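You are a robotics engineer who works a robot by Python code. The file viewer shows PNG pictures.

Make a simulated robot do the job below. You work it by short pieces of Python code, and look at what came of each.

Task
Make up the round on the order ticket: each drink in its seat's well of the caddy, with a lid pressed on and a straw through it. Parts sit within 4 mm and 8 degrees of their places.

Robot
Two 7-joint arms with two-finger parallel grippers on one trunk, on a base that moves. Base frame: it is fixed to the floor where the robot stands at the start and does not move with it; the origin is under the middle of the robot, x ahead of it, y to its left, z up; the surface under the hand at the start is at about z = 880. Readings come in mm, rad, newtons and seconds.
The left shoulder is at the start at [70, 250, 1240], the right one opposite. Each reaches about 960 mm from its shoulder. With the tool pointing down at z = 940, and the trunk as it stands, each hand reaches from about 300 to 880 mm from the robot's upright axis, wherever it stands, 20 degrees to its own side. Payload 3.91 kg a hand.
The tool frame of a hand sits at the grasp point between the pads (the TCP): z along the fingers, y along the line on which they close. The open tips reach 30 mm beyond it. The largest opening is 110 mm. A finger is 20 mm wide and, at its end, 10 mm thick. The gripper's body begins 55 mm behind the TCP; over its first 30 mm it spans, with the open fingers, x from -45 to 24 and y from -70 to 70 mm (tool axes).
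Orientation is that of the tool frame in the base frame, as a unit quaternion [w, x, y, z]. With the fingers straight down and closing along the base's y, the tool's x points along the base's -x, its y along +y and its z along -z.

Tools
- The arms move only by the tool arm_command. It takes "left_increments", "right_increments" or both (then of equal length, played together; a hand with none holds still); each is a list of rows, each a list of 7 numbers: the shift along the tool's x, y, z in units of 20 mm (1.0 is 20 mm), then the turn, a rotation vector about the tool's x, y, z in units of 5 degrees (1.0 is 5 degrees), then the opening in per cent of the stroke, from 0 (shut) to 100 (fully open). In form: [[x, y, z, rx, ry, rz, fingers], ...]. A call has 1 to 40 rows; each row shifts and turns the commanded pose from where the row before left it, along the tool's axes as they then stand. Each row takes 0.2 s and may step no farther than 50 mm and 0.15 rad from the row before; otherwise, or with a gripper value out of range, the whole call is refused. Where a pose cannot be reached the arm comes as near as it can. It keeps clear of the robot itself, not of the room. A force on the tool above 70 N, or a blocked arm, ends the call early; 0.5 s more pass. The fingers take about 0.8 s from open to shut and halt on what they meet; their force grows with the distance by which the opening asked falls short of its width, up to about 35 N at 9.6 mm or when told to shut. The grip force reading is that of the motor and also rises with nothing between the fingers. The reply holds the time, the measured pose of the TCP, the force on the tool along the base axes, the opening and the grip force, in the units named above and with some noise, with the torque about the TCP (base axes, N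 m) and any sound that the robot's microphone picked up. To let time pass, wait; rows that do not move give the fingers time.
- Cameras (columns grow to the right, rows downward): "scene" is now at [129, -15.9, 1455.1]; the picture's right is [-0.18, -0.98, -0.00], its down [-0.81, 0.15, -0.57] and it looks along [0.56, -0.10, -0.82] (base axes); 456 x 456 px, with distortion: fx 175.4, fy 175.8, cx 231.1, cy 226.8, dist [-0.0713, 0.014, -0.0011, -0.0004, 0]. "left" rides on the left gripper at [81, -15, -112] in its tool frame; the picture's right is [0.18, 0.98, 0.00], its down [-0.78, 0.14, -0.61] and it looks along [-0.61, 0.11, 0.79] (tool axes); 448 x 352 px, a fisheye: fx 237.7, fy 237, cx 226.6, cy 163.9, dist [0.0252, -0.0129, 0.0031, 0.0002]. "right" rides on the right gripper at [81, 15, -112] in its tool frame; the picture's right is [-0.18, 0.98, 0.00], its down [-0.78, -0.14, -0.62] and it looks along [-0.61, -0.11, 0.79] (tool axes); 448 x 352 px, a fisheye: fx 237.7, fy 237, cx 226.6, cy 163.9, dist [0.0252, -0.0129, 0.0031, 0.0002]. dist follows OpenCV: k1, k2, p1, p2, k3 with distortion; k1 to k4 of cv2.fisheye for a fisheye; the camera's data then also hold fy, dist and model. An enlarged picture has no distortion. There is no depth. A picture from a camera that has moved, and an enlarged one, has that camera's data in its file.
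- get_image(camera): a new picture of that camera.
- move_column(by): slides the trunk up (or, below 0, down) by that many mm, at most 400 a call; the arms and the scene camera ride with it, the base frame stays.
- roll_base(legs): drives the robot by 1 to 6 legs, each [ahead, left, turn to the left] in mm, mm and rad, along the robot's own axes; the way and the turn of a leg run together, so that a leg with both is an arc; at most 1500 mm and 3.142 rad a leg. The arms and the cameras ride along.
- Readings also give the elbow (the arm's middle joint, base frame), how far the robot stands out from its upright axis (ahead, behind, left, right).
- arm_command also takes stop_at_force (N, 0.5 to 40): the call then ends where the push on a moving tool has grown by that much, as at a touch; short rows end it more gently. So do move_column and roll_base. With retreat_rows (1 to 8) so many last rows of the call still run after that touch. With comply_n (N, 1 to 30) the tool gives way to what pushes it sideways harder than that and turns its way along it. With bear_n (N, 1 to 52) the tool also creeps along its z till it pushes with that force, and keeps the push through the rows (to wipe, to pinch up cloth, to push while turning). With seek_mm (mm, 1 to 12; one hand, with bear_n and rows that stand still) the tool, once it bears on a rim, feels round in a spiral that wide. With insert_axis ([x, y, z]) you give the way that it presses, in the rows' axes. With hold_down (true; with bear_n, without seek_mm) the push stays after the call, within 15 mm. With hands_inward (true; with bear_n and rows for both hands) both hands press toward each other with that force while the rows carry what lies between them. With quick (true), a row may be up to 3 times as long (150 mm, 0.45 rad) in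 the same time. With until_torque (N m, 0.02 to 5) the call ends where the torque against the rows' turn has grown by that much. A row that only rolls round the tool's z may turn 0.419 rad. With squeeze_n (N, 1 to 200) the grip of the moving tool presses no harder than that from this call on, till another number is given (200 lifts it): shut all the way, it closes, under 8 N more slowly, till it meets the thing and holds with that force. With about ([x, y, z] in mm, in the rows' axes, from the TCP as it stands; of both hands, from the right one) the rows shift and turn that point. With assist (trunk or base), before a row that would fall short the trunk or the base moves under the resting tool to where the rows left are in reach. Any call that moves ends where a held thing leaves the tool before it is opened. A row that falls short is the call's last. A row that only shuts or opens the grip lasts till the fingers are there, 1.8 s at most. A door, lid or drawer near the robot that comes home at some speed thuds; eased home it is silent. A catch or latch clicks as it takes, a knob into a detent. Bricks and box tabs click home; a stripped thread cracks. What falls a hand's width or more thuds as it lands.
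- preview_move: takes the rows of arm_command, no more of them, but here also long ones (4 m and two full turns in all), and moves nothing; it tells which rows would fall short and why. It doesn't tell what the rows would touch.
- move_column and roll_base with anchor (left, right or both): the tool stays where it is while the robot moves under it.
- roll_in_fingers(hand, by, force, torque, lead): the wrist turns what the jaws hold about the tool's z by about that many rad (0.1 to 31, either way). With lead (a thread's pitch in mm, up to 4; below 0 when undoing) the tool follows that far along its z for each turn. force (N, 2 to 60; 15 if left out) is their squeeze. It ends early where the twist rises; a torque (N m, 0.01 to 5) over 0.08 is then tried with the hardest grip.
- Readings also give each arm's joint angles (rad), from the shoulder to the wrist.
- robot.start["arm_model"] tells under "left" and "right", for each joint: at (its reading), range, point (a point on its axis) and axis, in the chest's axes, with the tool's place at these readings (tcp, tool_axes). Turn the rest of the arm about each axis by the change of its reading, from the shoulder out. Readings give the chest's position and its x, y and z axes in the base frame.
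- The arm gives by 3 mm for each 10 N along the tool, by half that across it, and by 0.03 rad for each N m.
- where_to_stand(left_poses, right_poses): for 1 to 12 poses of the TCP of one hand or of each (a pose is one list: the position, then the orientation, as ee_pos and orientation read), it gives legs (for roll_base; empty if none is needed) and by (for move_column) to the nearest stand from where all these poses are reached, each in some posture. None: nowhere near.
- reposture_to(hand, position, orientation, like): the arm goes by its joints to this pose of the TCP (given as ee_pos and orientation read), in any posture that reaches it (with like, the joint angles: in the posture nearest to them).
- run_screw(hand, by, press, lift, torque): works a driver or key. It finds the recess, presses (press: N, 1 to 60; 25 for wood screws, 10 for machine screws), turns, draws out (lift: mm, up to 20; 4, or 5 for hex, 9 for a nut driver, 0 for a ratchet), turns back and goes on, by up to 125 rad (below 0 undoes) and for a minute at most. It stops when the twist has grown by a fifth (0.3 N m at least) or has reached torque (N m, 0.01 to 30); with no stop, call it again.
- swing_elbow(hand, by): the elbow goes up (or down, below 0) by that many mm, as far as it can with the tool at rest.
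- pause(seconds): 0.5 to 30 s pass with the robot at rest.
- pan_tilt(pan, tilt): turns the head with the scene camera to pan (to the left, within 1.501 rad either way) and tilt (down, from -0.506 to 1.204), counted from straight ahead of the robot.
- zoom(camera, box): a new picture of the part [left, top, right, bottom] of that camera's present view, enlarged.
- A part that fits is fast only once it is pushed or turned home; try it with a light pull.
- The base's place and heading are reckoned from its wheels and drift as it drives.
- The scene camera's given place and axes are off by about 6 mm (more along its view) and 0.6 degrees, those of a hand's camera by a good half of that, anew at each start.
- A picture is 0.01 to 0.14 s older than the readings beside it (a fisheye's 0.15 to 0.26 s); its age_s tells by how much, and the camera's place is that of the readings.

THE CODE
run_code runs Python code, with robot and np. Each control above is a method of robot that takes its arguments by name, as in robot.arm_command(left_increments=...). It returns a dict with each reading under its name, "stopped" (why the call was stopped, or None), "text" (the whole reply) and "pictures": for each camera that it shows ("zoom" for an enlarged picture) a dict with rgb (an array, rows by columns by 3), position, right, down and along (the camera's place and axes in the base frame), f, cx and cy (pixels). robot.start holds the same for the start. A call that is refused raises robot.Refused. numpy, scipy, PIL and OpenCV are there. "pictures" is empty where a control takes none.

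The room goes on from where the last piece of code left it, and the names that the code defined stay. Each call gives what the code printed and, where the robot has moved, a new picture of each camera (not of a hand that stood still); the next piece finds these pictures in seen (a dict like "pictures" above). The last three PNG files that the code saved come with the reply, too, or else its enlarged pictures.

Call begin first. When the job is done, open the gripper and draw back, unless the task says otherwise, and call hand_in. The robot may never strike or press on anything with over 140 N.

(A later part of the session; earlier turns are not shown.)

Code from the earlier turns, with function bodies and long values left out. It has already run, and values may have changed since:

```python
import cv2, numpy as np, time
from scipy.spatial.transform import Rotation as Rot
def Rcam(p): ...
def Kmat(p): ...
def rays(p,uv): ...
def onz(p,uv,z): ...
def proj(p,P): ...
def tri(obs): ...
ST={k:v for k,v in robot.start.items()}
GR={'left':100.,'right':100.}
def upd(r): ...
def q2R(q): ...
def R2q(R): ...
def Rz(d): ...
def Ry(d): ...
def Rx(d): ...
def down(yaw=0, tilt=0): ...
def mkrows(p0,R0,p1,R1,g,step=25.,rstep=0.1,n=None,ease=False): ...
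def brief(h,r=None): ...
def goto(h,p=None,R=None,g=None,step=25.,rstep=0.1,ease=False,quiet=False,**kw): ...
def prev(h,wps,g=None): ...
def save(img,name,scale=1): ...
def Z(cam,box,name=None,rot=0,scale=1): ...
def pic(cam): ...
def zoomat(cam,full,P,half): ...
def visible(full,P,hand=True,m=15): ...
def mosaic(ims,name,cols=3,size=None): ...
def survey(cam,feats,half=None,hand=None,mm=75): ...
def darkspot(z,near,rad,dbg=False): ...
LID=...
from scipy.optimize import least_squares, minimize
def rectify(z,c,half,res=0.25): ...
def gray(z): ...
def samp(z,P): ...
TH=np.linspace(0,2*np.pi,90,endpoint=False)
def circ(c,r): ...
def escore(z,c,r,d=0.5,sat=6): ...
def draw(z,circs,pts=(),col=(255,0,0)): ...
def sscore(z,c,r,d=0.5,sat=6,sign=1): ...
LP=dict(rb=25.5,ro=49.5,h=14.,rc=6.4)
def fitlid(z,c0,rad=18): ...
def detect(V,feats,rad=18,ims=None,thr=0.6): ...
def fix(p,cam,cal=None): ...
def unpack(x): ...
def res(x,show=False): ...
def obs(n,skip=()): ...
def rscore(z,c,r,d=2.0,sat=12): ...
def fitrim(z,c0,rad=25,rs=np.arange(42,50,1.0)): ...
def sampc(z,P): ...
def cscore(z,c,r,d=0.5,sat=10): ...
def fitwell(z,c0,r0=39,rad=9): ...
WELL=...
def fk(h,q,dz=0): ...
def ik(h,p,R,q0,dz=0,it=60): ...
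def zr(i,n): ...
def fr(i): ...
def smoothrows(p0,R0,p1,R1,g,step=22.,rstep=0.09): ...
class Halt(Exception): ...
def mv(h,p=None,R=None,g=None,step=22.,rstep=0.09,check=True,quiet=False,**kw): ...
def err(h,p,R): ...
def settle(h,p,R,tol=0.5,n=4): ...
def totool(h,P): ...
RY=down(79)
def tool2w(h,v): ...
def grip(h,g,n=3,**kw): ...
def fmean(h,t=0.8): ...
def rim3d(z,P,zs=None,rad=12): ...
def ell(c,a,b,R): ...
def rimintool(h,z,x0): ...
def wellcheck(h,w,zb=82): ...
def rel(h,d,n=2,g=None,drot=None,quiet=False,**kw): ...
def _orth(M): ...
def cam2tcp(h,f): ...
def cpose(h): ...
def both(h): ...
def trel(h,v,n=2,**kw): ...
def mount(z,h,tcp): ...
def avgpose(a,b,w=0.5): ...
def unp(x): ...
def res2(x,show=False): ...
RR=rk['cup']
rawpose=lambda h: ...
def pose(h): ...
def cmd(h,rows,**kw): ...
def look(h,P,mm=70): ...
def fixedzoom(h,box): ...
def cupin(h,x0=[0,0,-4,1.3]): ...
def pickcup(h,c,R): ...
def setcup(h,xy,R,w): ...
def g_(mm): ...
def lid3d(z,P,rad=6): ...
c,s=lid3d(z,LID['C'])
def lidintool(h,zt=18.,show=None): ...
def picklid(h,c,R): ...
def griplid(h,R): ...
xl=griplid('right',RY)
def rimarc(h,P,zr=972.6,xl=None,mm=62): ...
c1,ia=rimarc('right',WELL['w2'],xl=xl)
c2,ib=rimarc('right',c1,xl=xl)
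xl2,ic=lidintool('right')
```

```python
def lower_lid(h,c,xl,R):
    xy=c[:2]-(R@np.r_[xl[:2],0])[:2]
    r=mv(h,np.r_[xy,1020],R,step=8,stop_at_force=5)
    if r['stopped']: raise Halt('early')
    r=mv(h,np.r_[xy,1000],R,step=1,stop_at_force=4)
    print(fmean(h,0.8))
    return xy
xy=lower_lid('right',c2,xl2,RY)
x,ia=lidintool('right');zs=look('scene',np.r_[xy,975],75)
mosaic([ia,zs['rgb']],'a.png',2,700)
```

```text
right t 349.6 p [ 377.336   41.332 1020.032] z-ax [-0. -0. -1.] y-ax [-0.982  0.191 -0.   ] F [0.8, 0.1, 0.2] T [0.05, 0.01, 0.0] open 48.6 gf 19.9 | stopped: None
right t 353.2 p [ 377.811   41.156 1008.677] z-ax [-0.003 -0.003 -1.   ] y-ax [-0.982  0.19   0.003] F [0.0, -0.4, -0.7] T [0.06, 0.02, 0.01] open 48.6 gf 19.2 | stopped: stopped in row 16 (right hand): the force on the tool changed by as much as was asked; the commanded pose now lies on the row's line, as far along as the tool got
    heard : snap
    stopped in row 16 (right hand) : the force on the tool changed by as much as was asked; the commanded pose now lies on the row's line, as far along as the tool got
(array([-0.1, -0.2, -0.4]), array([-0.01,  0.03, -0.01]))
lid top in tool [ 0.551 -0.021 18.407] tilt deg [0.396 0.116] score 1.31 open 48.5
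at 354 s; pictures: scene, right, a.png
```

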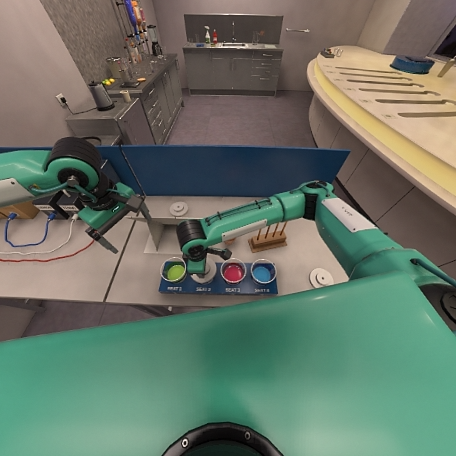

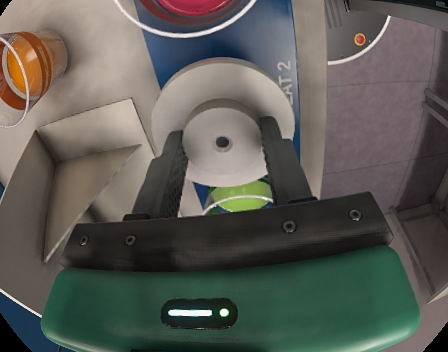

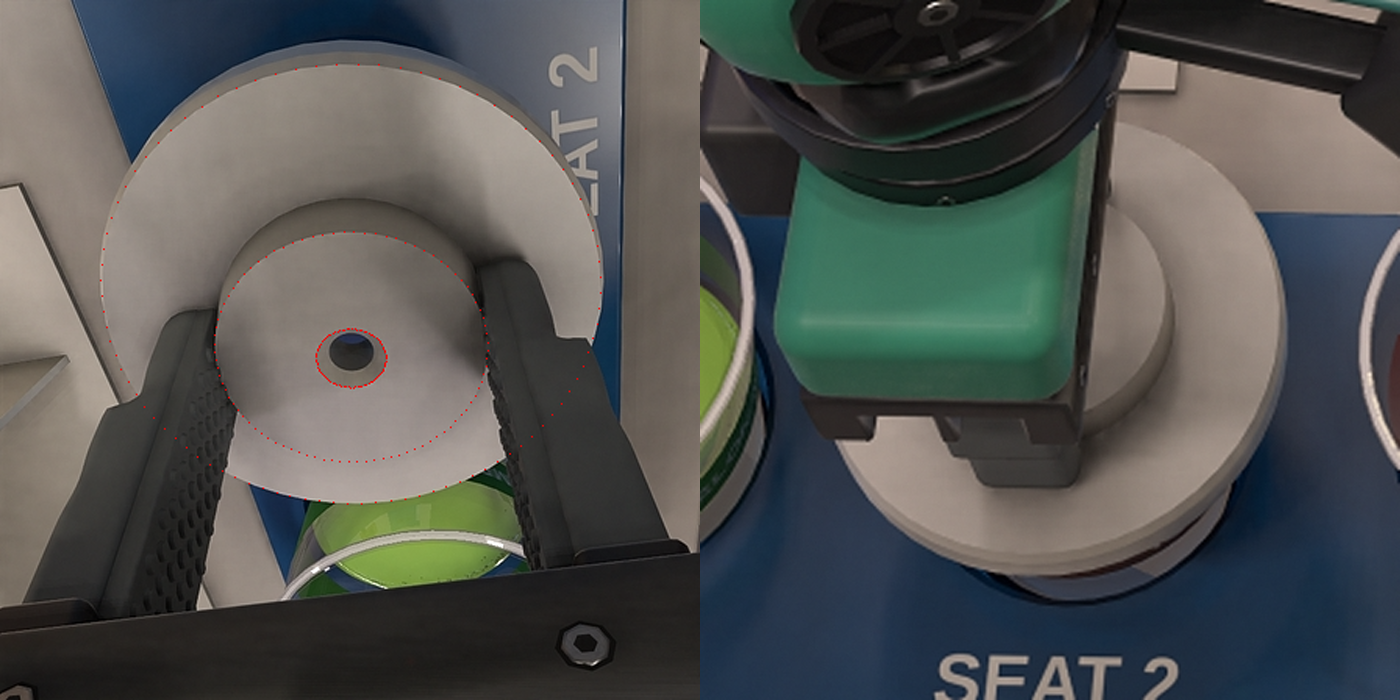

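```python
def zmeas(h): return avgpose(rawpose(h),cpose(h))[0]
def press(h,steps=(1.5,1.5,1.5,1.5),fmax=14):
    tot=0
    for d in steps:
        r=upd(robot.arm_command(**{h+'_increments':[[0,0,d/40,0,0,0,GR[h]]]*2+[[0,0,0,0,0,0,GR[h]]]*3}));tot+=d
        F=np.array(r.get(h+'_mean force',r[h+'_wrist_force']))
        print(tot,zmeas(h),F,r.get('heard'),r['stopped'])
        if F[2]>fmax or r['stopped']:break
    r=upd(robot.arm_command(**{h+'_increments':[[0,0,-tot/60,0,0,0,GR[h]]]*3+[[0,0,0,0,0,0,GR[h]]]*3}))
    print('back',zmeas(h),r.get(h+'_mean force'),r.get('heard'))
press('right')
```

```text
1.5 [ 377.702   41.28  1008.67 ] [ 0.56 -1.25  4.89] None None
3.0 [ 377.742   41.255 1008.634] [ 0.27 -1.76  9.85] None None
4.5 [ 377.7     41.367 1008.594] [-0.1  -2.26 12.16] None None
6.0 [ 377.543   41.027 1008.328] [-0.34 -0.68 17.14] None None
back [ 377.667   41.017 1008.336] [0.29, -0.39, 2.19] None
at 360 s; pictures: scene
```

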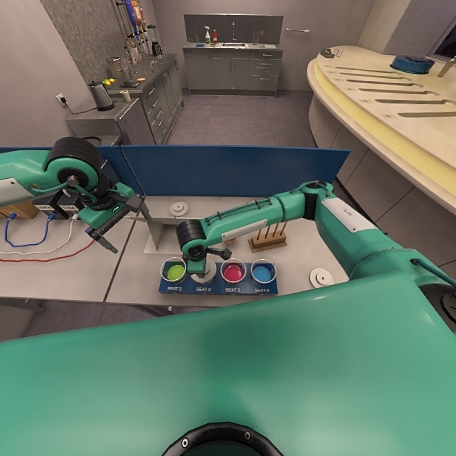

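```python
def pulltest(h,w,R):
    P=WELL[w]+[-35,0,10]
    a=look('scene',P,30)
    F0=fmean(h,2)[0]
    trel(h,[0,0,-6],4);F1=fmean(h,2)[0]
    b=look('scene',P,30)
    trel(h,[0,0,6],4);F2=fmean(h,1)[0]
    c=look('scene',P,30)
    print('pull',F0,F1,F2)
    return [a['rgb'],b['rgb'],c['rgb']]
ims=pulltest('right','w2',RY)
mosaic(ims,'a.png',3)
```

```text
pull [-0.1  0.2  2.1] [ 0.6 -0.1 -0.5] [ 0.2 -0.4  1.4]
at 367 s; pictures: scene, a.png
```

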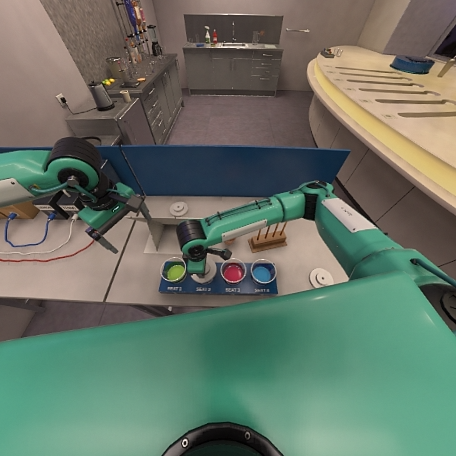

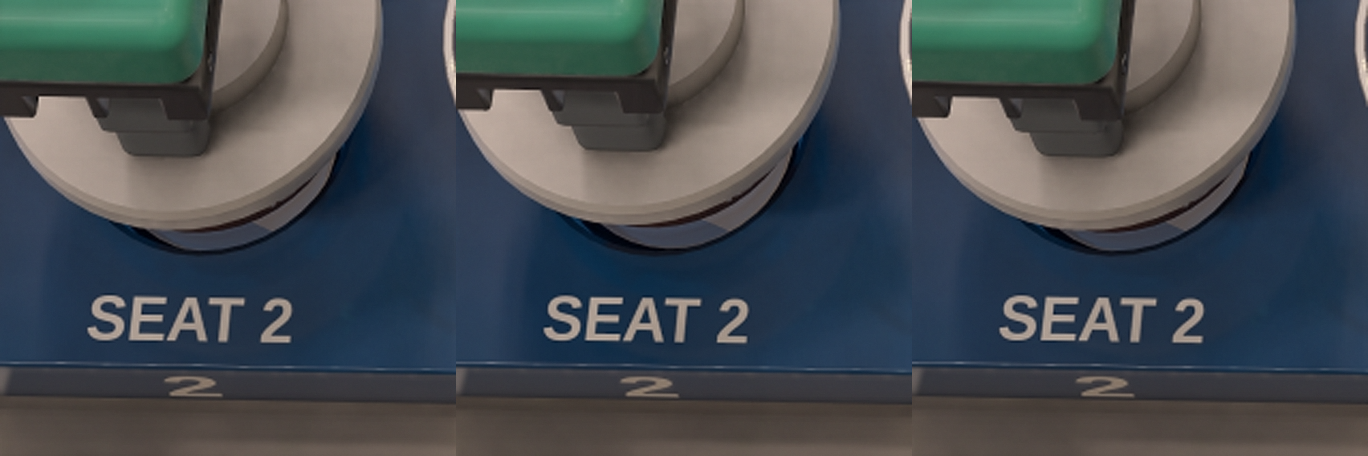

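```python
TOP={}
def releaselid(h,w,R):
    grip(h,g_(66),n=3)
    p=pose(h)[0];mv(h,np.r_[p[:2],1040],R,step=10)
    x,im=lidintool(h,zt=1040-990.)
    TOP[w]=tool2w(h,x[:3]);print('top',TOP[w]);return im
im=releaselid('right','w2',RY);save(im,'a.png',1.5)
mv('right',[375,20,1110],RY,step=20)
mv('right',[420,-130,1140],RY,step=30)
mv('right',[700,-255,1140],RY,step=30)
mv('right',[705.6,-258.5,1000],RY,g=g_(66),step=25)
z=look('right',LID['B'],62);c,s=lid3d(z,LID['B']);print(c,s,totool('right',c));print(ST['right_elbow'])
```

```text
right t 367.9 p [ 376.925   41.183 1007.794] z-ax [-0.002 -0.004 -1.   ] y-ax [-0.982  0.191  0.001] F [-0.3, -0.1, 2.1] T [0.02, 0.03, -0.02] open 65.7 gf 0.0 | stopped: None
right t 369.8 p [ 376.85    41.219 1039.911] z-ax [ 0.001  0.    -1.   ] y-ax [-0.982  0.191 -0.001] F [-0.4, 0.0, -0.1] T [0.04, 0.0, -0.01] open 65.7 gf 0.0 | stopped: None
lid top in tool [ 0.594  0.042 49.293] tilt deg [ 0.042 -0.069] score 1.86 open 65.7
top [376.77   40.649 990.618]
right t 371.6 p [ 375.005   20.054 1109.881] z-ax [-0.  0. -1.] y-ax [-0.982  0.191  0.   ] F [0.6, -0.3, 0.1] T [0.0, -0.04, -0.01] open 65.7 gf 0.0 | stopped: None
right t 374.4 p [ 419.964 -130.086 1139.469] z-ax [-0.     0.001 -1.   ] y-ax [-0.982  0.191  0.001] F [-0.2, -0.3, 0.7] T [-0.02, 0.02, 0.0] open 65.7 gf 0.0 | stopped: None
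right t 377.7 p [ 700.584 -254.556 1140.131] z-ax [-0.001  0.001 -1.   ] y-ax [-0.982  0.191  0.001] F [-0.2, -0.7, -0.1] T [0.03, 0.02, 0.03] open 65.7 gf 0.0 | stopped: None
right t 380.4 p [ 706.063 -258.818 1000.5  ] z-ax [-0.     0.001 -1.   ] y-ax [-0.982  0.191  0.001] F [0.1, 0.0, 1.0] T [0.01, 0.0, 0.0] open 65.7 gf 0.1 | stopped: None
[ 704.933 -257.892  902.612] 0.99999464 [-0.591  1.229 97.89 ]
[392.0, -456.4, 1256.1]
at 380 s; pictures: scene, right, a.png
```

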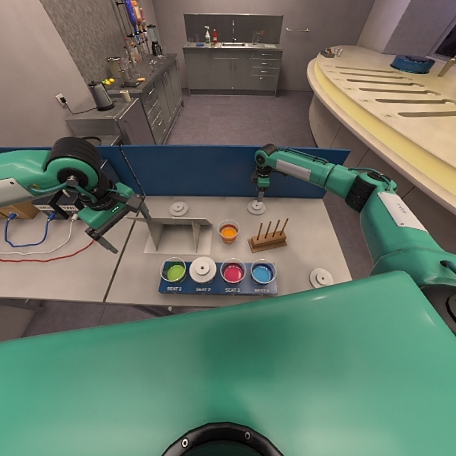

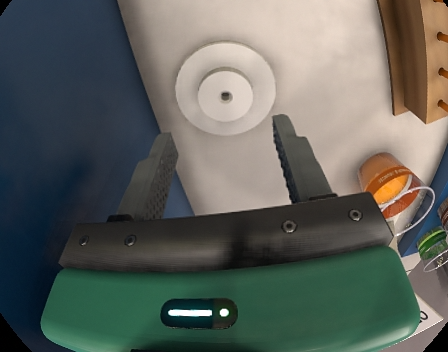

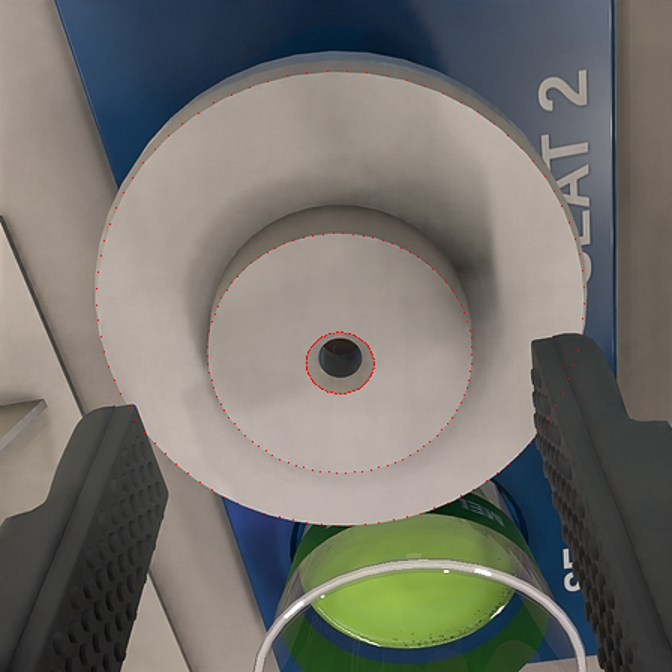

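```python
x,ia=picklid('right',c,RY)
if not(17.5<x[2]<19.5 and np.abs(x[:2]).max()<2.5): raise Halt('check')
xl=griplid('right',RY)
```

```text
right t 382.3 p [ 705.215 -257.979  944.806] z-ax [ 0.001  0.001 -1.   ] y-ax [-0.982  0.191 -0.001] F [-0.5, -0.1, 0.5] T [-0.01, 0.0, 0.05] open 63.6 gf 0.1 | stopped: None
lid [ 704.831 -256.826  899.387] 0.7389847 [-1.008  0.637 45.42 ]
right t 384.2 p [ 704.908 -256.852  921.312] z-ax [ 0.001  0.001 -1.   ] y-ax [-0.982  0.191 -0.   ] F [-0.4, -0.9, 0.0] T [0.04, 0.0, 0.01] open 63.6 gf 0.0 | stopped: None
right t 385.9 p [ 705.955 -256.571  921.466] z-ax [ 0.001 -0.005 -1.   ] y-ax [-0.982  0.191 -0.002] F [0.6, 0.4, -0.3] T [-0.02, -0.02, 0.01] open 63.6 gf 0.1 | stopped: stopped in row 6 (right hand): the force on the tool changed by as much as was asked; the commanded pose now lies on the row's line, as far along as the tool got
    stopped in row 6 (right hand) : the force on the tool changed by as much as was asked; the commanded pose now lies on the row's line, as far along as the tool got
(array([0.5, 0.6, 0.4]), array([0.05, 0.02, 0.02]))
lid top in tool [ 0.705 -0.366 18.313] tilt deg [-0.268 -0.059] score 1.06 open 63.6
right t 387.8 p [ 705.259 -256.41   921.348] z-ax [-0.001 -0.005 -1.   ] y-ax [-0.982  0.191 -0.   ] F [0.5, 0.4, -0.4] T [0.0, 0.01, 0.02] open 50.7 gf 20.9 | stopped: None
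(array([0.3, 0. , 0. ]), array([ 0.  , -0.01, -0.04]))
right t 389.6 p [ 705.546 -256.454  933.16 ] z-ax [ 0.002  0.    -1.   ] y-ax [-0.982  0.191 -0.002] F [-0.7, 0.2, -0.7] T [0.01, 0.02, 0.0] open 50.7 gf 20.7 | stopped: None
lid top in tool [ 0.982  0.009 18.243] tilt deg [-0.02  -0.101] score 0.99 open 50.7
right t 391.4 p [ 705.144 -256.43   971.488] z-ax [-0.001  0.001 -1.   ] y-ax [-0.982  0.191  0.001] F [-0.2, 0.1, -0.5] T [-0.02, -0.01, 0.0] open 50.7 gf 21.1 | stopped: None
lid top in tool [ 1.017 -0.043 18.255] tilt deg [-0.619  0.256] score 1.02 open 50.7
at 391 s; pictures: scene, right, a.png
```

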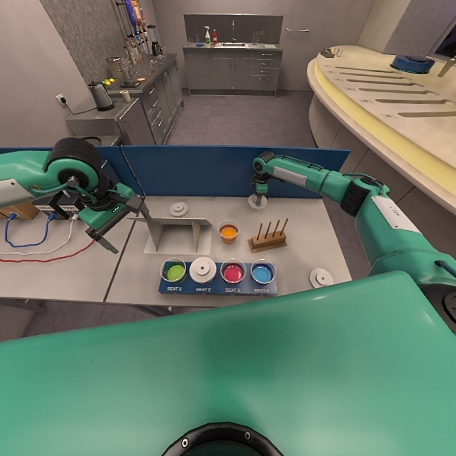

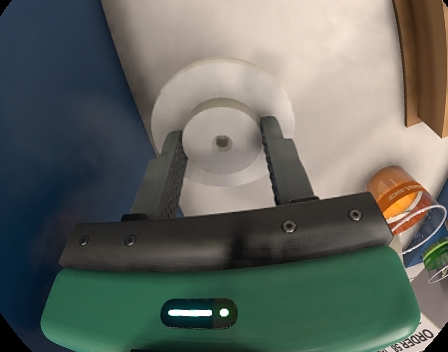

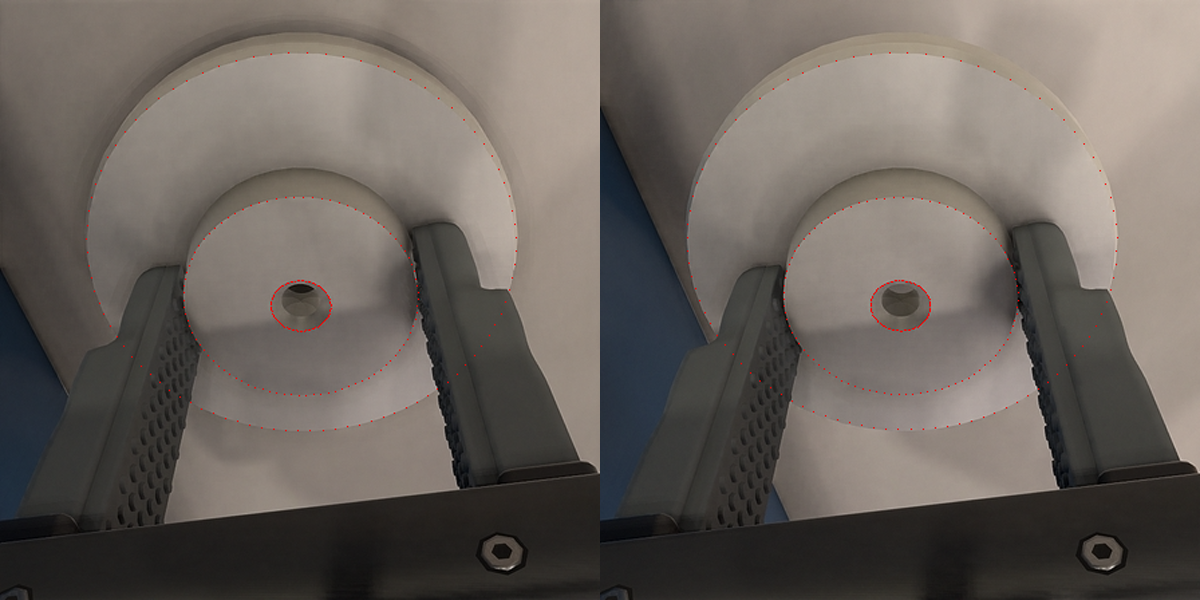

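```python
mv('right',[700,-255,1140],RY,step=25)
mv('right',[420,-130,1140],RY,step=30)
mv('right',[356.8,-67.7,1110],RY,step=25)
c1,ia=rimarc('right',WELL['w3'],xl=xl)
mv('right',np.r_[c1[:2],1070],RY,step=15)
c2,ib=rimarc('right',c1,xl=xl)
xl2,ic=lidintool('right')
mosaic([ia,ib,ic],'a.png',3,520)
if np.linalg.norm(c1-c2)>2.5: raise Halt('check')
xy=lower_lid('right',c2,xl2,RY)
```

```text
right t 393.9 p [ 699.638 -255.263 1140.12 ] z-ax [-0.001  0.001 -1.   ] y-ax [-0.982  0.191  0.001] F [-0.7, 0.1, 0.1] T [0.03, -0.02, -0.03] open 50.7 gf 20.4 | stopped: None
right t 397.1 p [ 419.909 -130.187 1139.715] z-ax [ 0.  0. -1.] y-ax [-0.982  0.191 -0.   ] F [-0.2, 0.6, -0.7] T [0.01, 0.0, 0.02] open 50.7 gf 20.8 | stopped: None
right t 399.5 p [ 356.965  -67.956 1109.707] z-ax [ 0.  0. -1.] y-ax [-0.982  0.191 -0.   ] F [-0.2, 0.1, -0.1] T [0.01, 0.01, 0.01] open 50.7 gf 20.6 | stopped: None
rim [357.567 -68.19  972.6  ] score 0.99 pts 28 in tool [  0.171  -0.612 137.107]
right t 400.8 p [ 357.34   -68.854 1069.672] z-ax [ 0.  0. -1.] y-ax [-0.982  0.191 -0.   ] F [-0.7, -0.4, -0.4] T [0.02, 0.0, -0.01] open 50.7 gf 20.4 | stopped: None
rim [356.972 -68.224 972.6  ] score 0.99 pts 14 in tool [-0.526  0.504 97.072]
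lid top in tool [ 0.876 -0.136 18.589] tilt deg [-0.518  0.734] score 1.25 open 50.7
right t 403.5 p [ 356.972  -67.42  1019.96 ] z-ax [ 0.  0. -1.] y-ax [-0.982  0.191 -0.   ] F [0.2, 0.0, -0.2] T [0.0, 0.02, -0.02] open 50.7 gf 20.5 | stopped: None
right t 407.1 p [ 357.009  -67.432 1008.176] z-ax [ 0.     0.002 -1.   ] y-ax [-0.982  0.19  -0.   ] F [0.0, -0.2, 3.1] T [0.01, 0.01, 0.04] open 50.7 gf 20.6 | stopped: stopped in row 16 (right hand): the force on the tool changed by as much as was asked; the commanded pose now lies on the row's line, as far along as the tool got
    heard : snap
    stopped in row 16 (right hand) : the force on the tool changed by as much as was asked; the commanded pose now lies on the row's line, as far along as the tool got
(array([1. , 0.5, 2.8]), array([0.04, 0.  , 0.  ]))
at 408 s; pictures: scene, right, a.png
```

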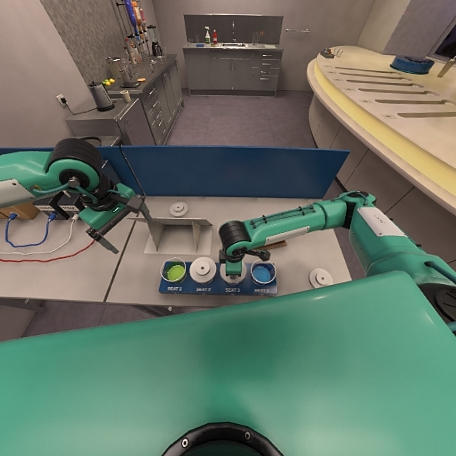

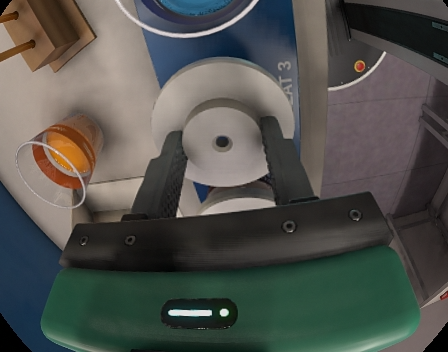

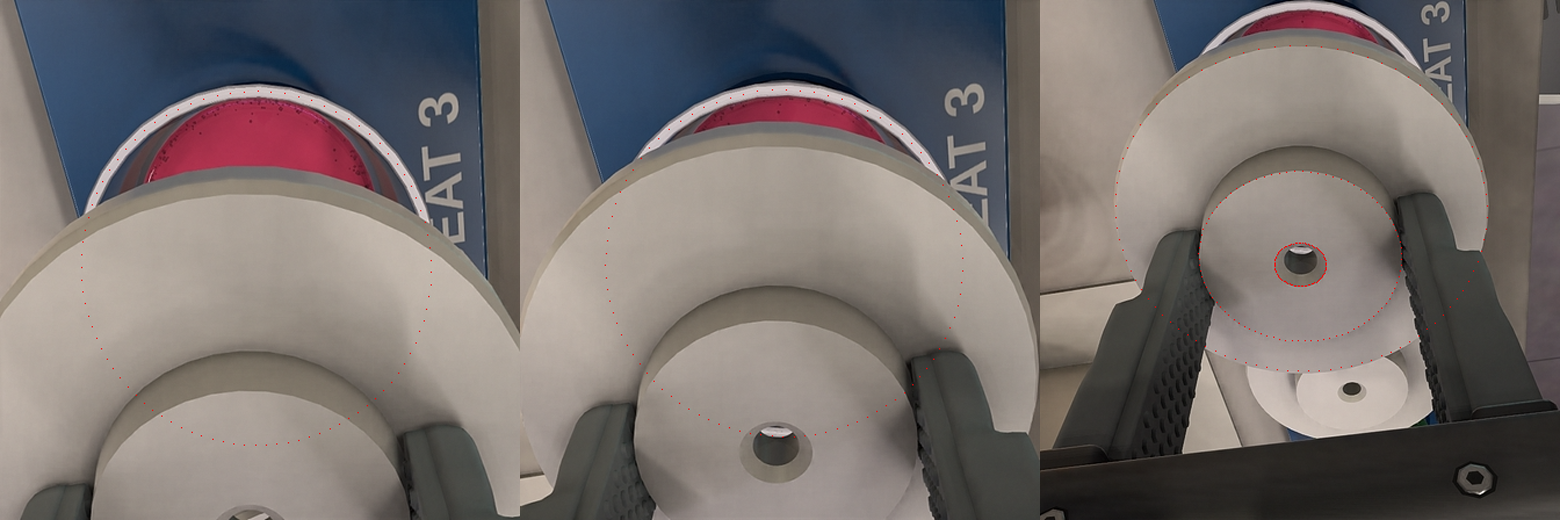

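```python
press('right')
ims=pulltest('right','w3',RY)
im=releaselid('right','w3',RY);mosaic(ims+[im],'a.png',4,390)
mv('right',[350,-90,1100],RY,step=20)
mv('right',[340,-400,1100],RY,step=30)
prev('right',[([283.6,-425.4,1000],RY),([283.6,-425.4,915],RY)])
mv('right',[283.6,-425.4,1000],RY,g=g_(66),step=25)
z=look('right',LID['D'],62);c,s=lid3d(z,LID['D']);print(c,s,totool('right',c));print(ST['right_elbow'],ST['right_joint angles'])
```

```text
1.5 [ 357.214  -67.46  1008.166] [-1.51  0.57  4.64] None None
3.0 [ 357.081  -67.34  1008.077] [-0.15 -0.47  9.48] None None
4.5 [ 357.198  -67.357 1008.077] [-1.76 -0.17 12.97] None None
6.0 [ 357.249  -67.25  1008.032] [-1.76 -1.37 18.14] None None
back [ 357.187  -67.37  1008.82 ] [-1.39, 0.55, 2.54] None
pull [-1.2  1.4  1.3] [-0.5  0.3 -1.4] [-0.3  1.3  2.2]
right t 421.8 p [ 357.444  -67.385 1008.13 ] z-ax [ 0.001  0.001 -1.   ] y-ax [-0.982  0.191 -0.001] F [-1.0, 0.9, 2.3] T [-0.01, 0.02, 0.0] open 66.2 gf 0.2 | stopped: None
right t 423.7 p [ 357.409  -67.257 1039.617] z-ax [ 0.  0. -1.] y-ax [-0.982  0.191 -0.   ] F [-0.1, 0.0, -0.4] T [0.02, -0.01, -0.01] open 66.5 gf 0.0 | stopped: None
lid top in tool [ 0.019 -0.045 49.795] tilt deg [-0.126  0.066] score 1.88 open 66.5
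top [357.458 -67.274 989.822]
right t 425.3 p [ 349.949  -90.181 1099.808] z-ax [ 0.  0. -1.] y-ax [-0.982  0.191 -0.   ] F [-0.3, 0.4, 1.0] T [0.01, 0.01, 0.0] open 66.5 gf 0.1 | stopped: None
right t 429.1 p [ 339.807 -399.913 1099.832] z-ax [ 0.001  0.    -1.   ] y-ax [-0.982  0.191 -0.001] F [-0.5, 0.4, 0.2] T [-0.03, -0.02, -0.01] open 66.5 gf 0.2 | stopped: None
every row is in reach
right t 431.2 p [ 284.201 -425.23  1000.509] z-ax [ 0.001  0.    -1.   ] y-ax [-0.982  0.19  -0.001] F [-0.1, 0.1, -0.4] T [0.0, -0.01, -0.03] open 66.5 gf 0.0 | stopped: None
[ 283.531 -424.459  902.394] 0.9282479 [-0.57   0.858 98.115]
[49.6, -651.5, 1374.0] [0.929, 1.679, -1.6, 2.386, 1.091, -1.077, -0.552]
at 431 s; pictures: scene, right, a.png
```

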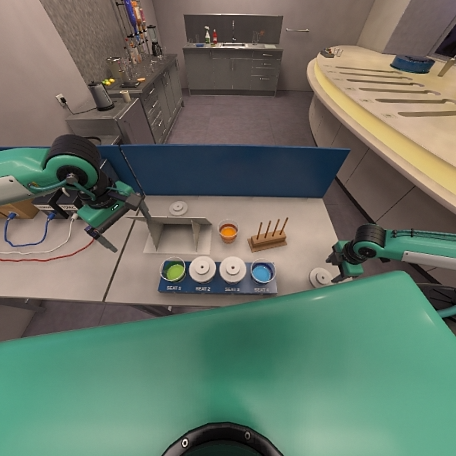

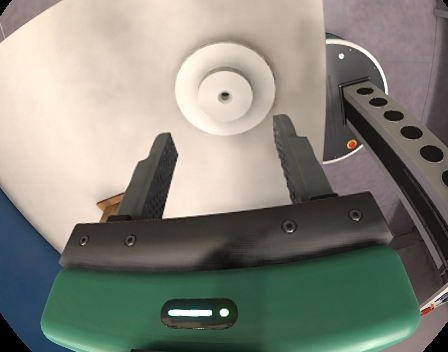

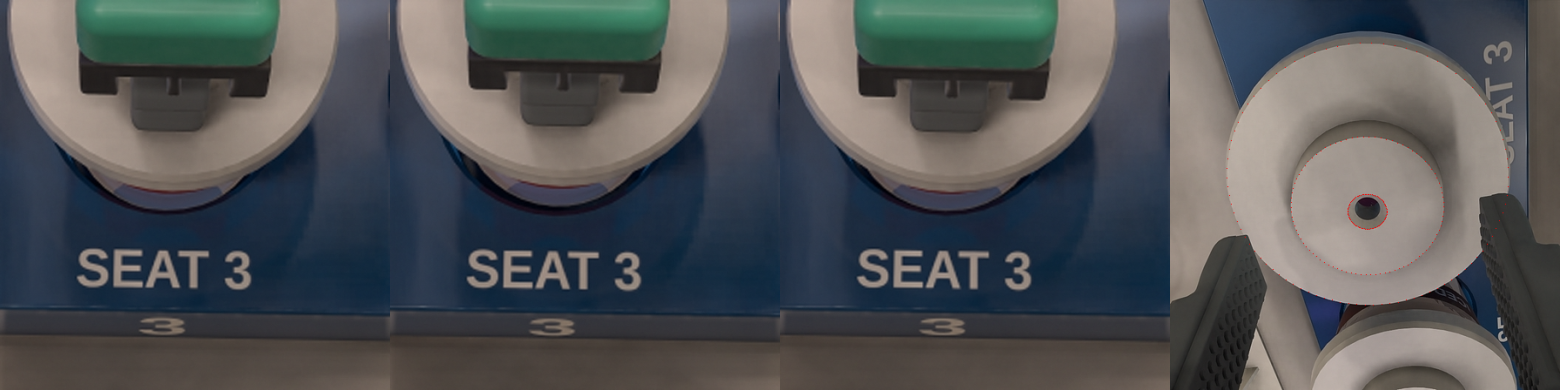

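```python
def picklid(h,c,R):
    c=np.r_[c[:2],902.6]
    mv(h,np.r_[c[:2],945],R,g=g_(64),step=12)
    z=look(h,c,62);c,rb,s=fitlid(z,c,4);print('lid',c,rb,s,totool(h,c))
    if s<0.6: raise Halt('lid not seen')
    r=mv(h,np.r_[c[:2],925],R,step=5,stop_at_force=5)
    if r['stopped']: raise Halt('early touch')
    r=mv(h,np.r_[c[:2],916],R,step=1,stop_at_force=3)
    print(fmean(h,0.6))
    return lidintool(h)
x,ia=picklid('right',c,RY)
if not(17.5<x[2]<19.5 and np.abs(x[:2]).max()<2.5): raise Halt('check')
xl=griplid('right',RY)
mv('right',[310,-410,1070],RY,step=20)
mv('right',[345,-250,1075],RY,step=25)
mv('right',[336,-175,1075],RY,step=15)
c2,ib=rimarc('right',WELL['w4'],xl=xl)
xl2,ic=lidintool('right')
mosaic([ib,ic],'b.png',3,520)
```

```text
right t 433.1 p [ 284.099 -424.578  944.82 ] z-ax [-0.     0.001 -1.   ] y-ax [-0.982  0.191  0.   ] F [0.3, 0.7, -0.8] T [0.01, -0.03, 0.0] open 64.6 gf 0.0 | stopped: None
lid [ 282.809 -425.274  902.6  ] 24.617694100071144 0.77450967 [ 0.951  1.118 42.22 ]
right t 434.8 p [ 282.875 -425.372  925.216] z-ax [-0.     0.001 -1.   ] y-ax [-0.982  0.191  0.   ] F [0.7, 0.6, 0.4] T [0.04, 0.04, 0.01] open 64.6 gf 0.1 | stopped: None
right t 436.8 p [ 283.244 -425.573  922.058] z-ax [-0.     0.002 -1.   ] y-ax [-0.982  0.191  0.001] F [-0.1, -0.6, 0.0] T [0.0, -0.04, 0.0] open 64.6 gf 0.1 | stopped: stopped in row 7 (right hand): the force on the tool changed by as much as was asked; the commanded pose now lies on the row's line, as far along as the tool got
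    stopped in row 7 (right hand) : the force on the tool changed by as much as was asked; the commanded pose now lies on the row's line, as far along as the tool got
(array([-0.8, -0.2, -0.2]), array([ 0.03, -0.02,  0.02]))
lid top in tool [-1.175 -0.525 18.484] tilt deg [-0.037  0.378] score 1.28 open 64.6
right t 438.5 p [ 283.49  -425.485  921.619] z-ax [ 0.002 -0.001 -1.   ] y-ax [-0.982  0.191 -0.002] F [-0.2, 0.3, 2.4] T [-0.05, -0.1, -0.03] open 48.8 gf 19.9 | stopped: None
(array([0.6, 0.5, 1.5]), array([-0.05, -0.09, -0.01]))
right t 440.4 p [ 283.078 -425.541  933.441] z-ax [ 0.    -0.001 -1.   ] y-ax [-0.982  0.191 -0.   ] F [-0.4, -0.6, 0.7] T [-0.04, -0.01, 0.01] open 48.8 gf 19.8 | stopped: None
lid top in tool [-0.622 -0.209 18.73 ] tilt deg [-0.341 -0.103] score 1.16 open 48.8
right t 442.1 p [ 283.318 -425.446  971.81 ] z-ax [ 0.    -0.001 -1.   ] y-ax [-0.982  0.19  -0.001] F [-0.4, 0.1, 0.1] T [0.02, 0.0, 0.02] open 48.8 gf 19.9 | stopped: None
lid top in tool [-0.609 -0.193 18.675] tilt deg [ 1.236 -0.576] score 1.1 open 48.8
right t 444.3 p [ 310.019 -409.916 1070.108] z-ax [ 0.001 -0.002 -1.   ] y-ax [-0.982  0.19  -0.001] F [0.5, -0.2, -0.6] T [-0.01, 0.03, 0.02] open 48.8 gf 19.5 | stopped: None
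right t 446.8 p [ 345.061 -250.285 1075.032] z-ax [ 0.001  0.001 -1.   ] y-ax [-0.982  0.191 -0.001] F [-0.1, 0.8, -0.8] T [-0.01, -0.01, -0.02] open 48.8 gf 20.0 | stopped: None
right t 449.6 p [ 335.942 -175.175 1075.182] z-ax [-0.     0.001 -1.   ] y-ax [-0.982  0.191  0.   ] F [-0.2, -0.8, -0.1] T [0.03, -0.01, 0.03] open 48.8 gf 19.4 | stopped: None
rim [ 335.489 -176.982  972.6  ] score 0.99 pts 24 in tool [  1.936   0.085 102.581]
lid top in tool [-0.517 -0.165 18.24 ] tilt deg [ 0.121 -1.308] score 1.19 open 48.8
at 450 s; pictures: scene, right, a.png, b.png
```

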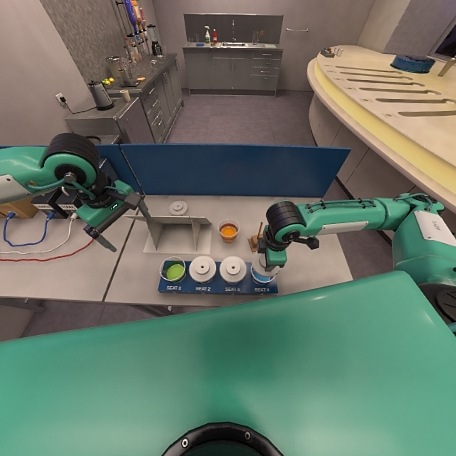

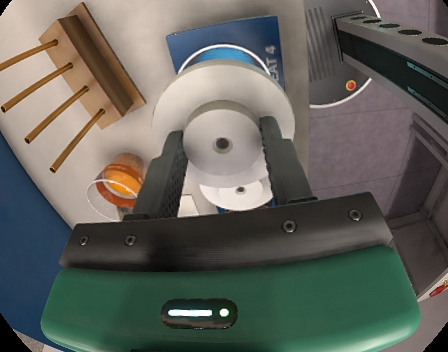

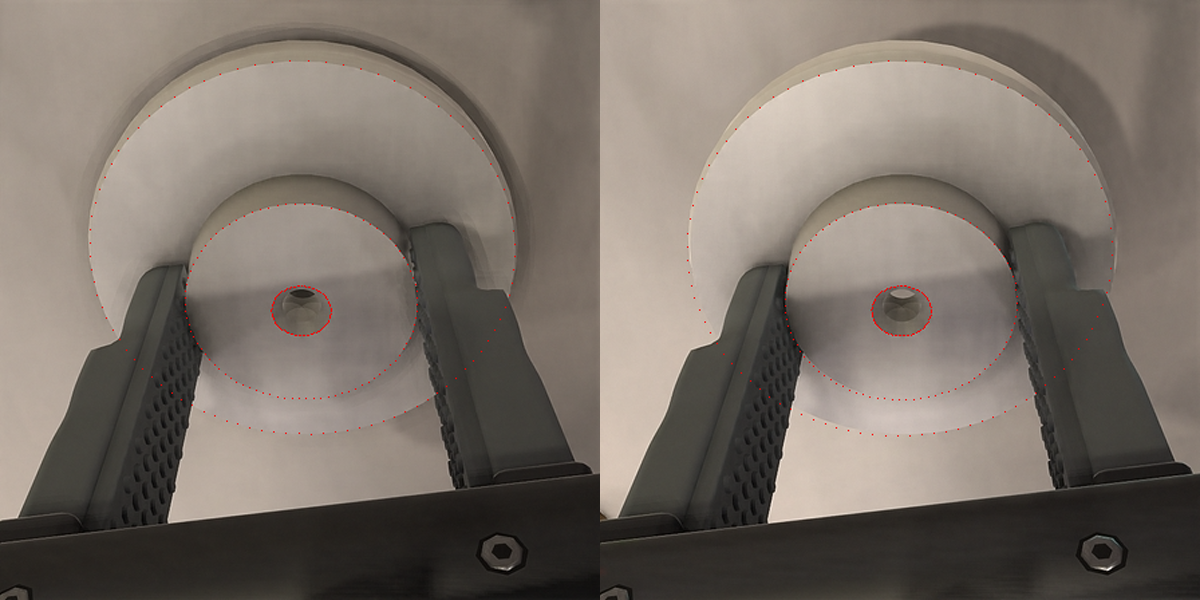

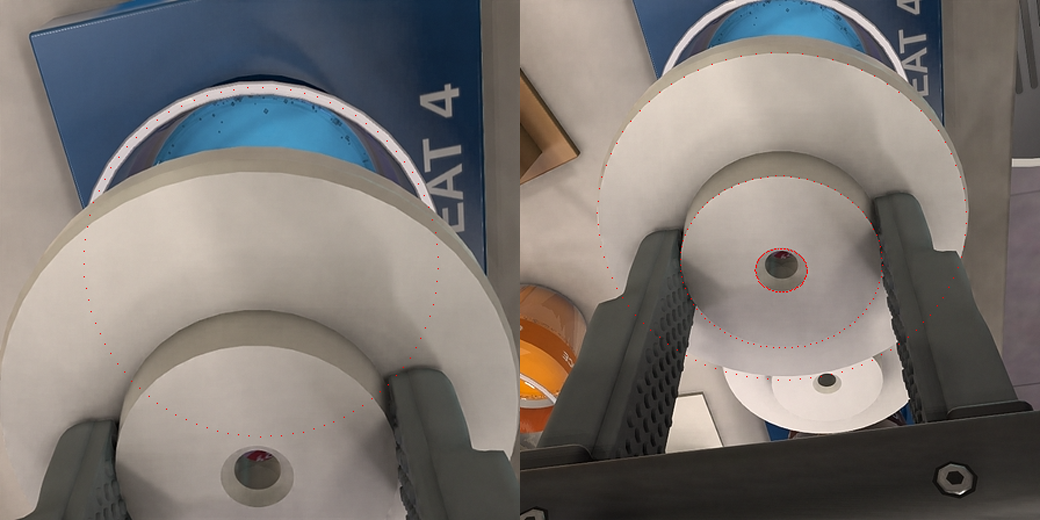

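```python
xl2=np.array([-0.6,-0.2,18.6,0,0])
mv('right',np.r_[c2[:2]-(RY@np.r_[xl2[:2],0])[:2],1060],RY,step=10)
c3,ib=rimarc('right',c2,xl=xl2)
if np.linalg.norm(c3-c2)>2: raise Halt('check')
xy=lower_lid('right',c3,xl2,RY)
```

```text
right t 450.7 p [ 335.166 -177.664 1060.048] z-ax [ 0.     0.001 -1.   ] y-ax [-0.982  0.191 -0.   ] F [1.3, 0.0, -0.3] T [0.0, -0.01, 0.04] open 48.8 gf 20.3 | stopped: None
rim [ 335.366 -176.668  972.6  ] score 0.98 pts 15 in tool [-0.96   0.024 87.448]
right t 453.1 p [ 334.981 -177.275 1019.899] z-ax [ 0.001  0.    -1.   ] y-ax [-0.982  0.191 -0.001] F [-0.1, -0.3, -0.8] T [-0.01, -0.03, -0.01] open 48.8 gf 19.9 | stopped: None
right t 456.9 p [ 334.887 -177.812 1009.059] z-ax [ 0.002  0.003 -1.   ] y-ax [-0.982  0.191 -0.002] F [1.3, 0.3, -0.9] T [0.01, -0.05, 0.02] open 48.8 gf 19.7 | stopped: stopped in row 16 (right hand): the force on the tool changed by as much as was asked; the commanded pose now lies on the row's line, as far along as the tool got
    heard : snap
    stopped in row 16 (right hand) : the force on the tool changed by as much as was asked; the commanded pose now lies on the row's line, as far along as the tool got
(array([ 1.4, -0.6,  1.9]), array([-0.02, -0.15,  0.01]))
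at 458 s; pictures: scene, right, 893_zoom.png
```

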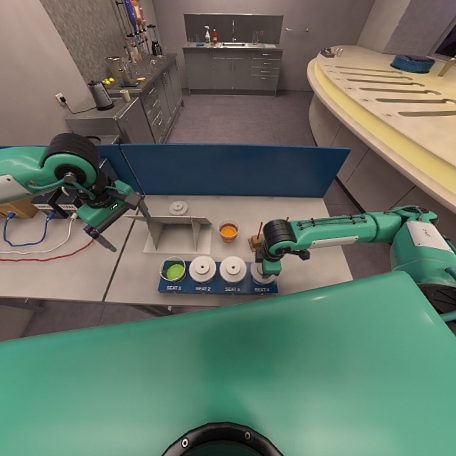

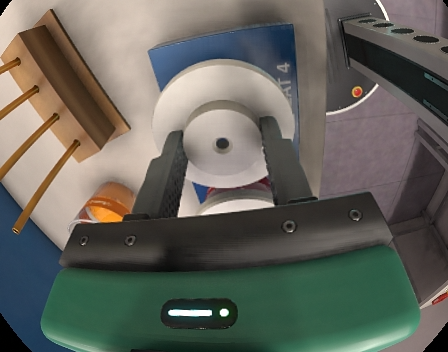

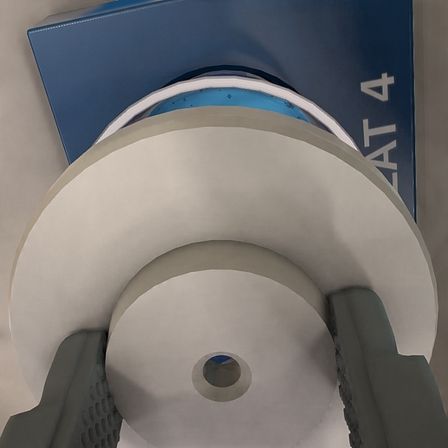

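```python
press('right')
ims=pulltest('right','w4',RY)
im=releaselid('right','w4',RY);mosaic(ims+[im],'a.png',4,390)
mv('right',[340,-200,1110],RY,step=20)
mv('right',[400,-430,1160],RY,step=30)
mv('left',[740,150,1240],RY,g=g_(66),step=30)
mv('left',[760,145,1150],RY,step=20,stop_at_force=8)
print(ST['left_elbow'],ST['left_joint angles'])
```

```text
1.5 [ 335.004 -177.165 1009.059] [0.91 0.41 4.53] None None
3.0 [ 335.246 -177.554 1008.785] [-0.4   1.25  9.97] None None
4.5 [ 335.101 -177.312 1008.538] [-0.4   0.89 12.8 ] None None
6.0 [ 334.728 -178.078 1008.297] [ 0.12  0.09 18.2 ] None None
back [ 334.87  -178.576 1008.484] [0.47, 0.95, 1.93] None
pull [0.6 0.5 2. ] [ 0.1  0.1 -0.8] [-0.8 -0.2  2.4]
right t 471.5 p [ 334.82  -177.766 1008.117] z-ax [-0.004  0.004 -1.   ] y-ax [-0.982  0.19   0.005] F [0.8, -0.8, 2.1] T [-0.07, -0.06, -0.04] open 66.1 gf 0.1 | stopped: None
right t 473.2 p [ 335.088 -177.663 1039.913] z-ax [ 0.    -0.001 -1.   ] y-ax [-0.982  0.191 -0.   ] F [0.2, 0.0, -1.2] T [-0.02, 0.01, 0.01] open 66.1 gf 0.1 | stopped: None
lid top in tool [-1.172  0.859 48.94 ] tilt deg [-0.223 -0.408] score 1.76 open 66.1
top [ 334.472 -176.41   990.971]
right t 475.1 p [ 339.934 -199.848 1109.891] z-ax [-0.    -0.001 -1.   ] y-ax [-0.982  0.191 -0.   ] F [0.4, 0.3, -0.1] T [0.02, 0.0, -0.02] open 66.1 gf 0.1 | stopped: None
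right t 478.2 p [ 399.767 -429.574 1159.753] z-ax [-0.    -0.002 -1.   ] y-ax [-0.982  0.191 -0.   ] F [0.4, 0.2, 1.0] T [-0.01, -0.02, 0.02] open 66.1 gf 0.1 | stopped: None
left t 481.4 p [ 740.303  149.948 1239.797] z-ax [ 0.    -0.001 -1.   ] y-ax [-0.982  0.191 -0.001] F [-1.0, 1.2, -0.7] T [0.01, 0.0, 0.01] open 65.8 gf 0.0 | stopped: None
left t 485.6 p [ 759.624  144.807 1149.751] z-ax [ 0.001 -0.002 -1.   ] y-ax [-0.982  0.191 -0.002] F [0.2, 0.0, -0.1] T [0.01, -0.01, 0.05] open 65.8 gf 0.1 | stopped: None
[454.3, 364.9, 1361.0] [1.588, 0.339, -1.658, 1.021, -1.515, 1.503, -1.084]
at 486 s; pictures: scene, right, left, a.png
```

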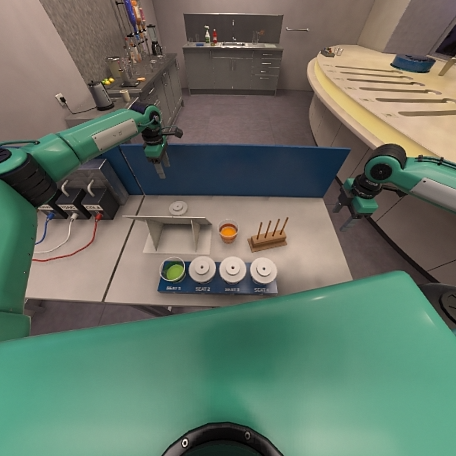

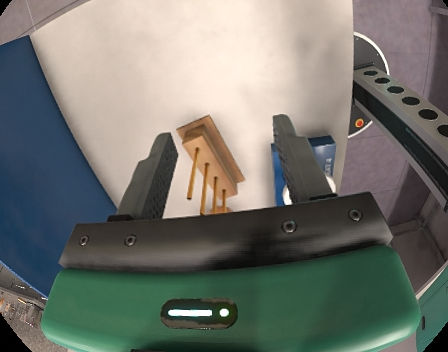

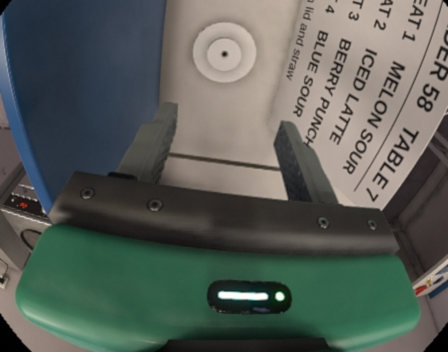

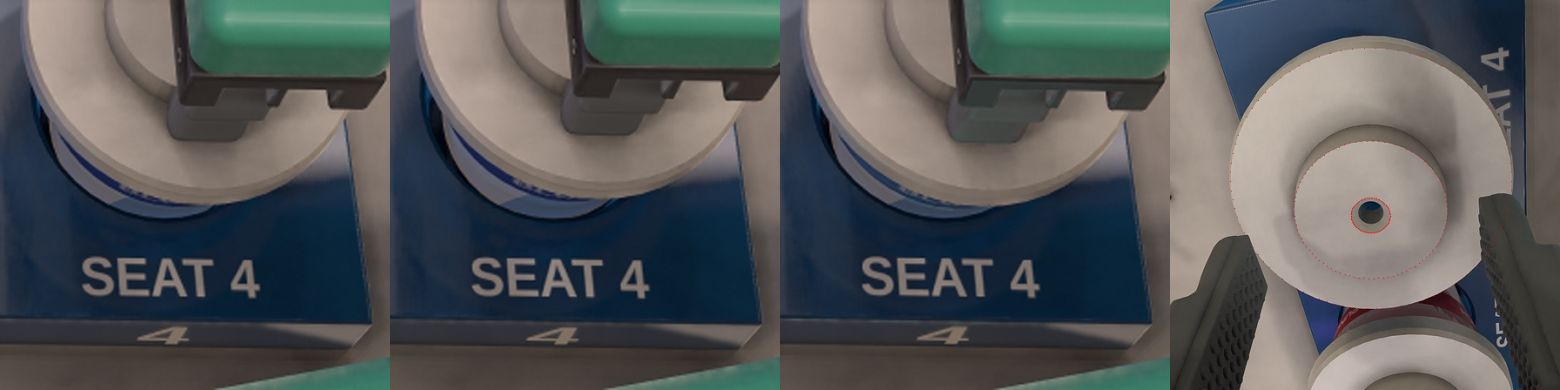

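```python
TK=(np.array([574,299,1096.]),np.array([510,2,1098.]))
def clear(h):
    _,_,pts,_=fk(h,ST[h+'_joint angles'])
    A=np.vstack([np.linspace(pts[1],pts[3],30),np.linspace(pts[3],pts[5],40)]);B=np.linspace(*TK,40)
    d=np.linalg.norm(A[:,None]-B[None],axis=2).min();print('axis to ticket edge',round(d),'elbow',ST[h+'_elbow'],'wrist',pts[5].round(),ST[h+'_joint angles']);return d
r=upd(robot.swing_elbow(hand='left',by=100));print(r['stopped']);clear('left')
mv('left',[763.8,145,1060],RY,step=15,stop_at_force=8);clear('left')
mv('left',[763.8,145,990],RY,step=15,stop_at_force=8);clear('left')
z=look('left',LID['A'],62);c,s=lid3d(z,LID['A']);print(c,s,totool('left',c))
prev('left',[(np.r_[c[:2],914],RY)])
zs=look('scene',[620,220,1130],220);save(zs['rgb'],'a.png',2)
```

```text
None
axis to ticket edge 302 elbow [449.9, 320.7, 1463.4] wrist [ 755.  146. 1342.] [1.881, 0.211, -2.323, 1.019, -0.913, 1.201, -1.203]
left t 491.3 p [ 763.424  145.077 1059.537] z-ax [-0.  0. -1.] y-ax [-0.981  0.192  0.   ] F [0.2, -0.2, 0.6] T [-0.03, -0.02, -0.02] open 65.8 gf 0.1 | stopped: None
axis to ticket edge 224 elbow [463.5, 326.5, 1384.5] wrist [ 759.  146. 1252.] [1.677, 0.232, -2.166, 0.948, -1.127, 1.182, -1.169]
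left t 494.6 p [763.786 144.916 989.897] z-ax [-0.  0. -1.] y-ax [-0.982  0.191  0.   ] F [-0.4, -0.4, 0.2] T [0.01, 0.01, 0.0] open 65.8 gf 0.0 | stopped: None
axis to ticket edge 170 elbow [465.5, 312.6, 1336.2] wrist [ 760.  146. 1182.] [1.557, 0.195, -2.169, 0.853, -1.157, 1.119, -1.199]
[762.825 144.994 901.081] 0.9739275 [ 0.102  0.93  88.817]
every row is in reach
at 495 s; pictures: scene, left, a.png
```

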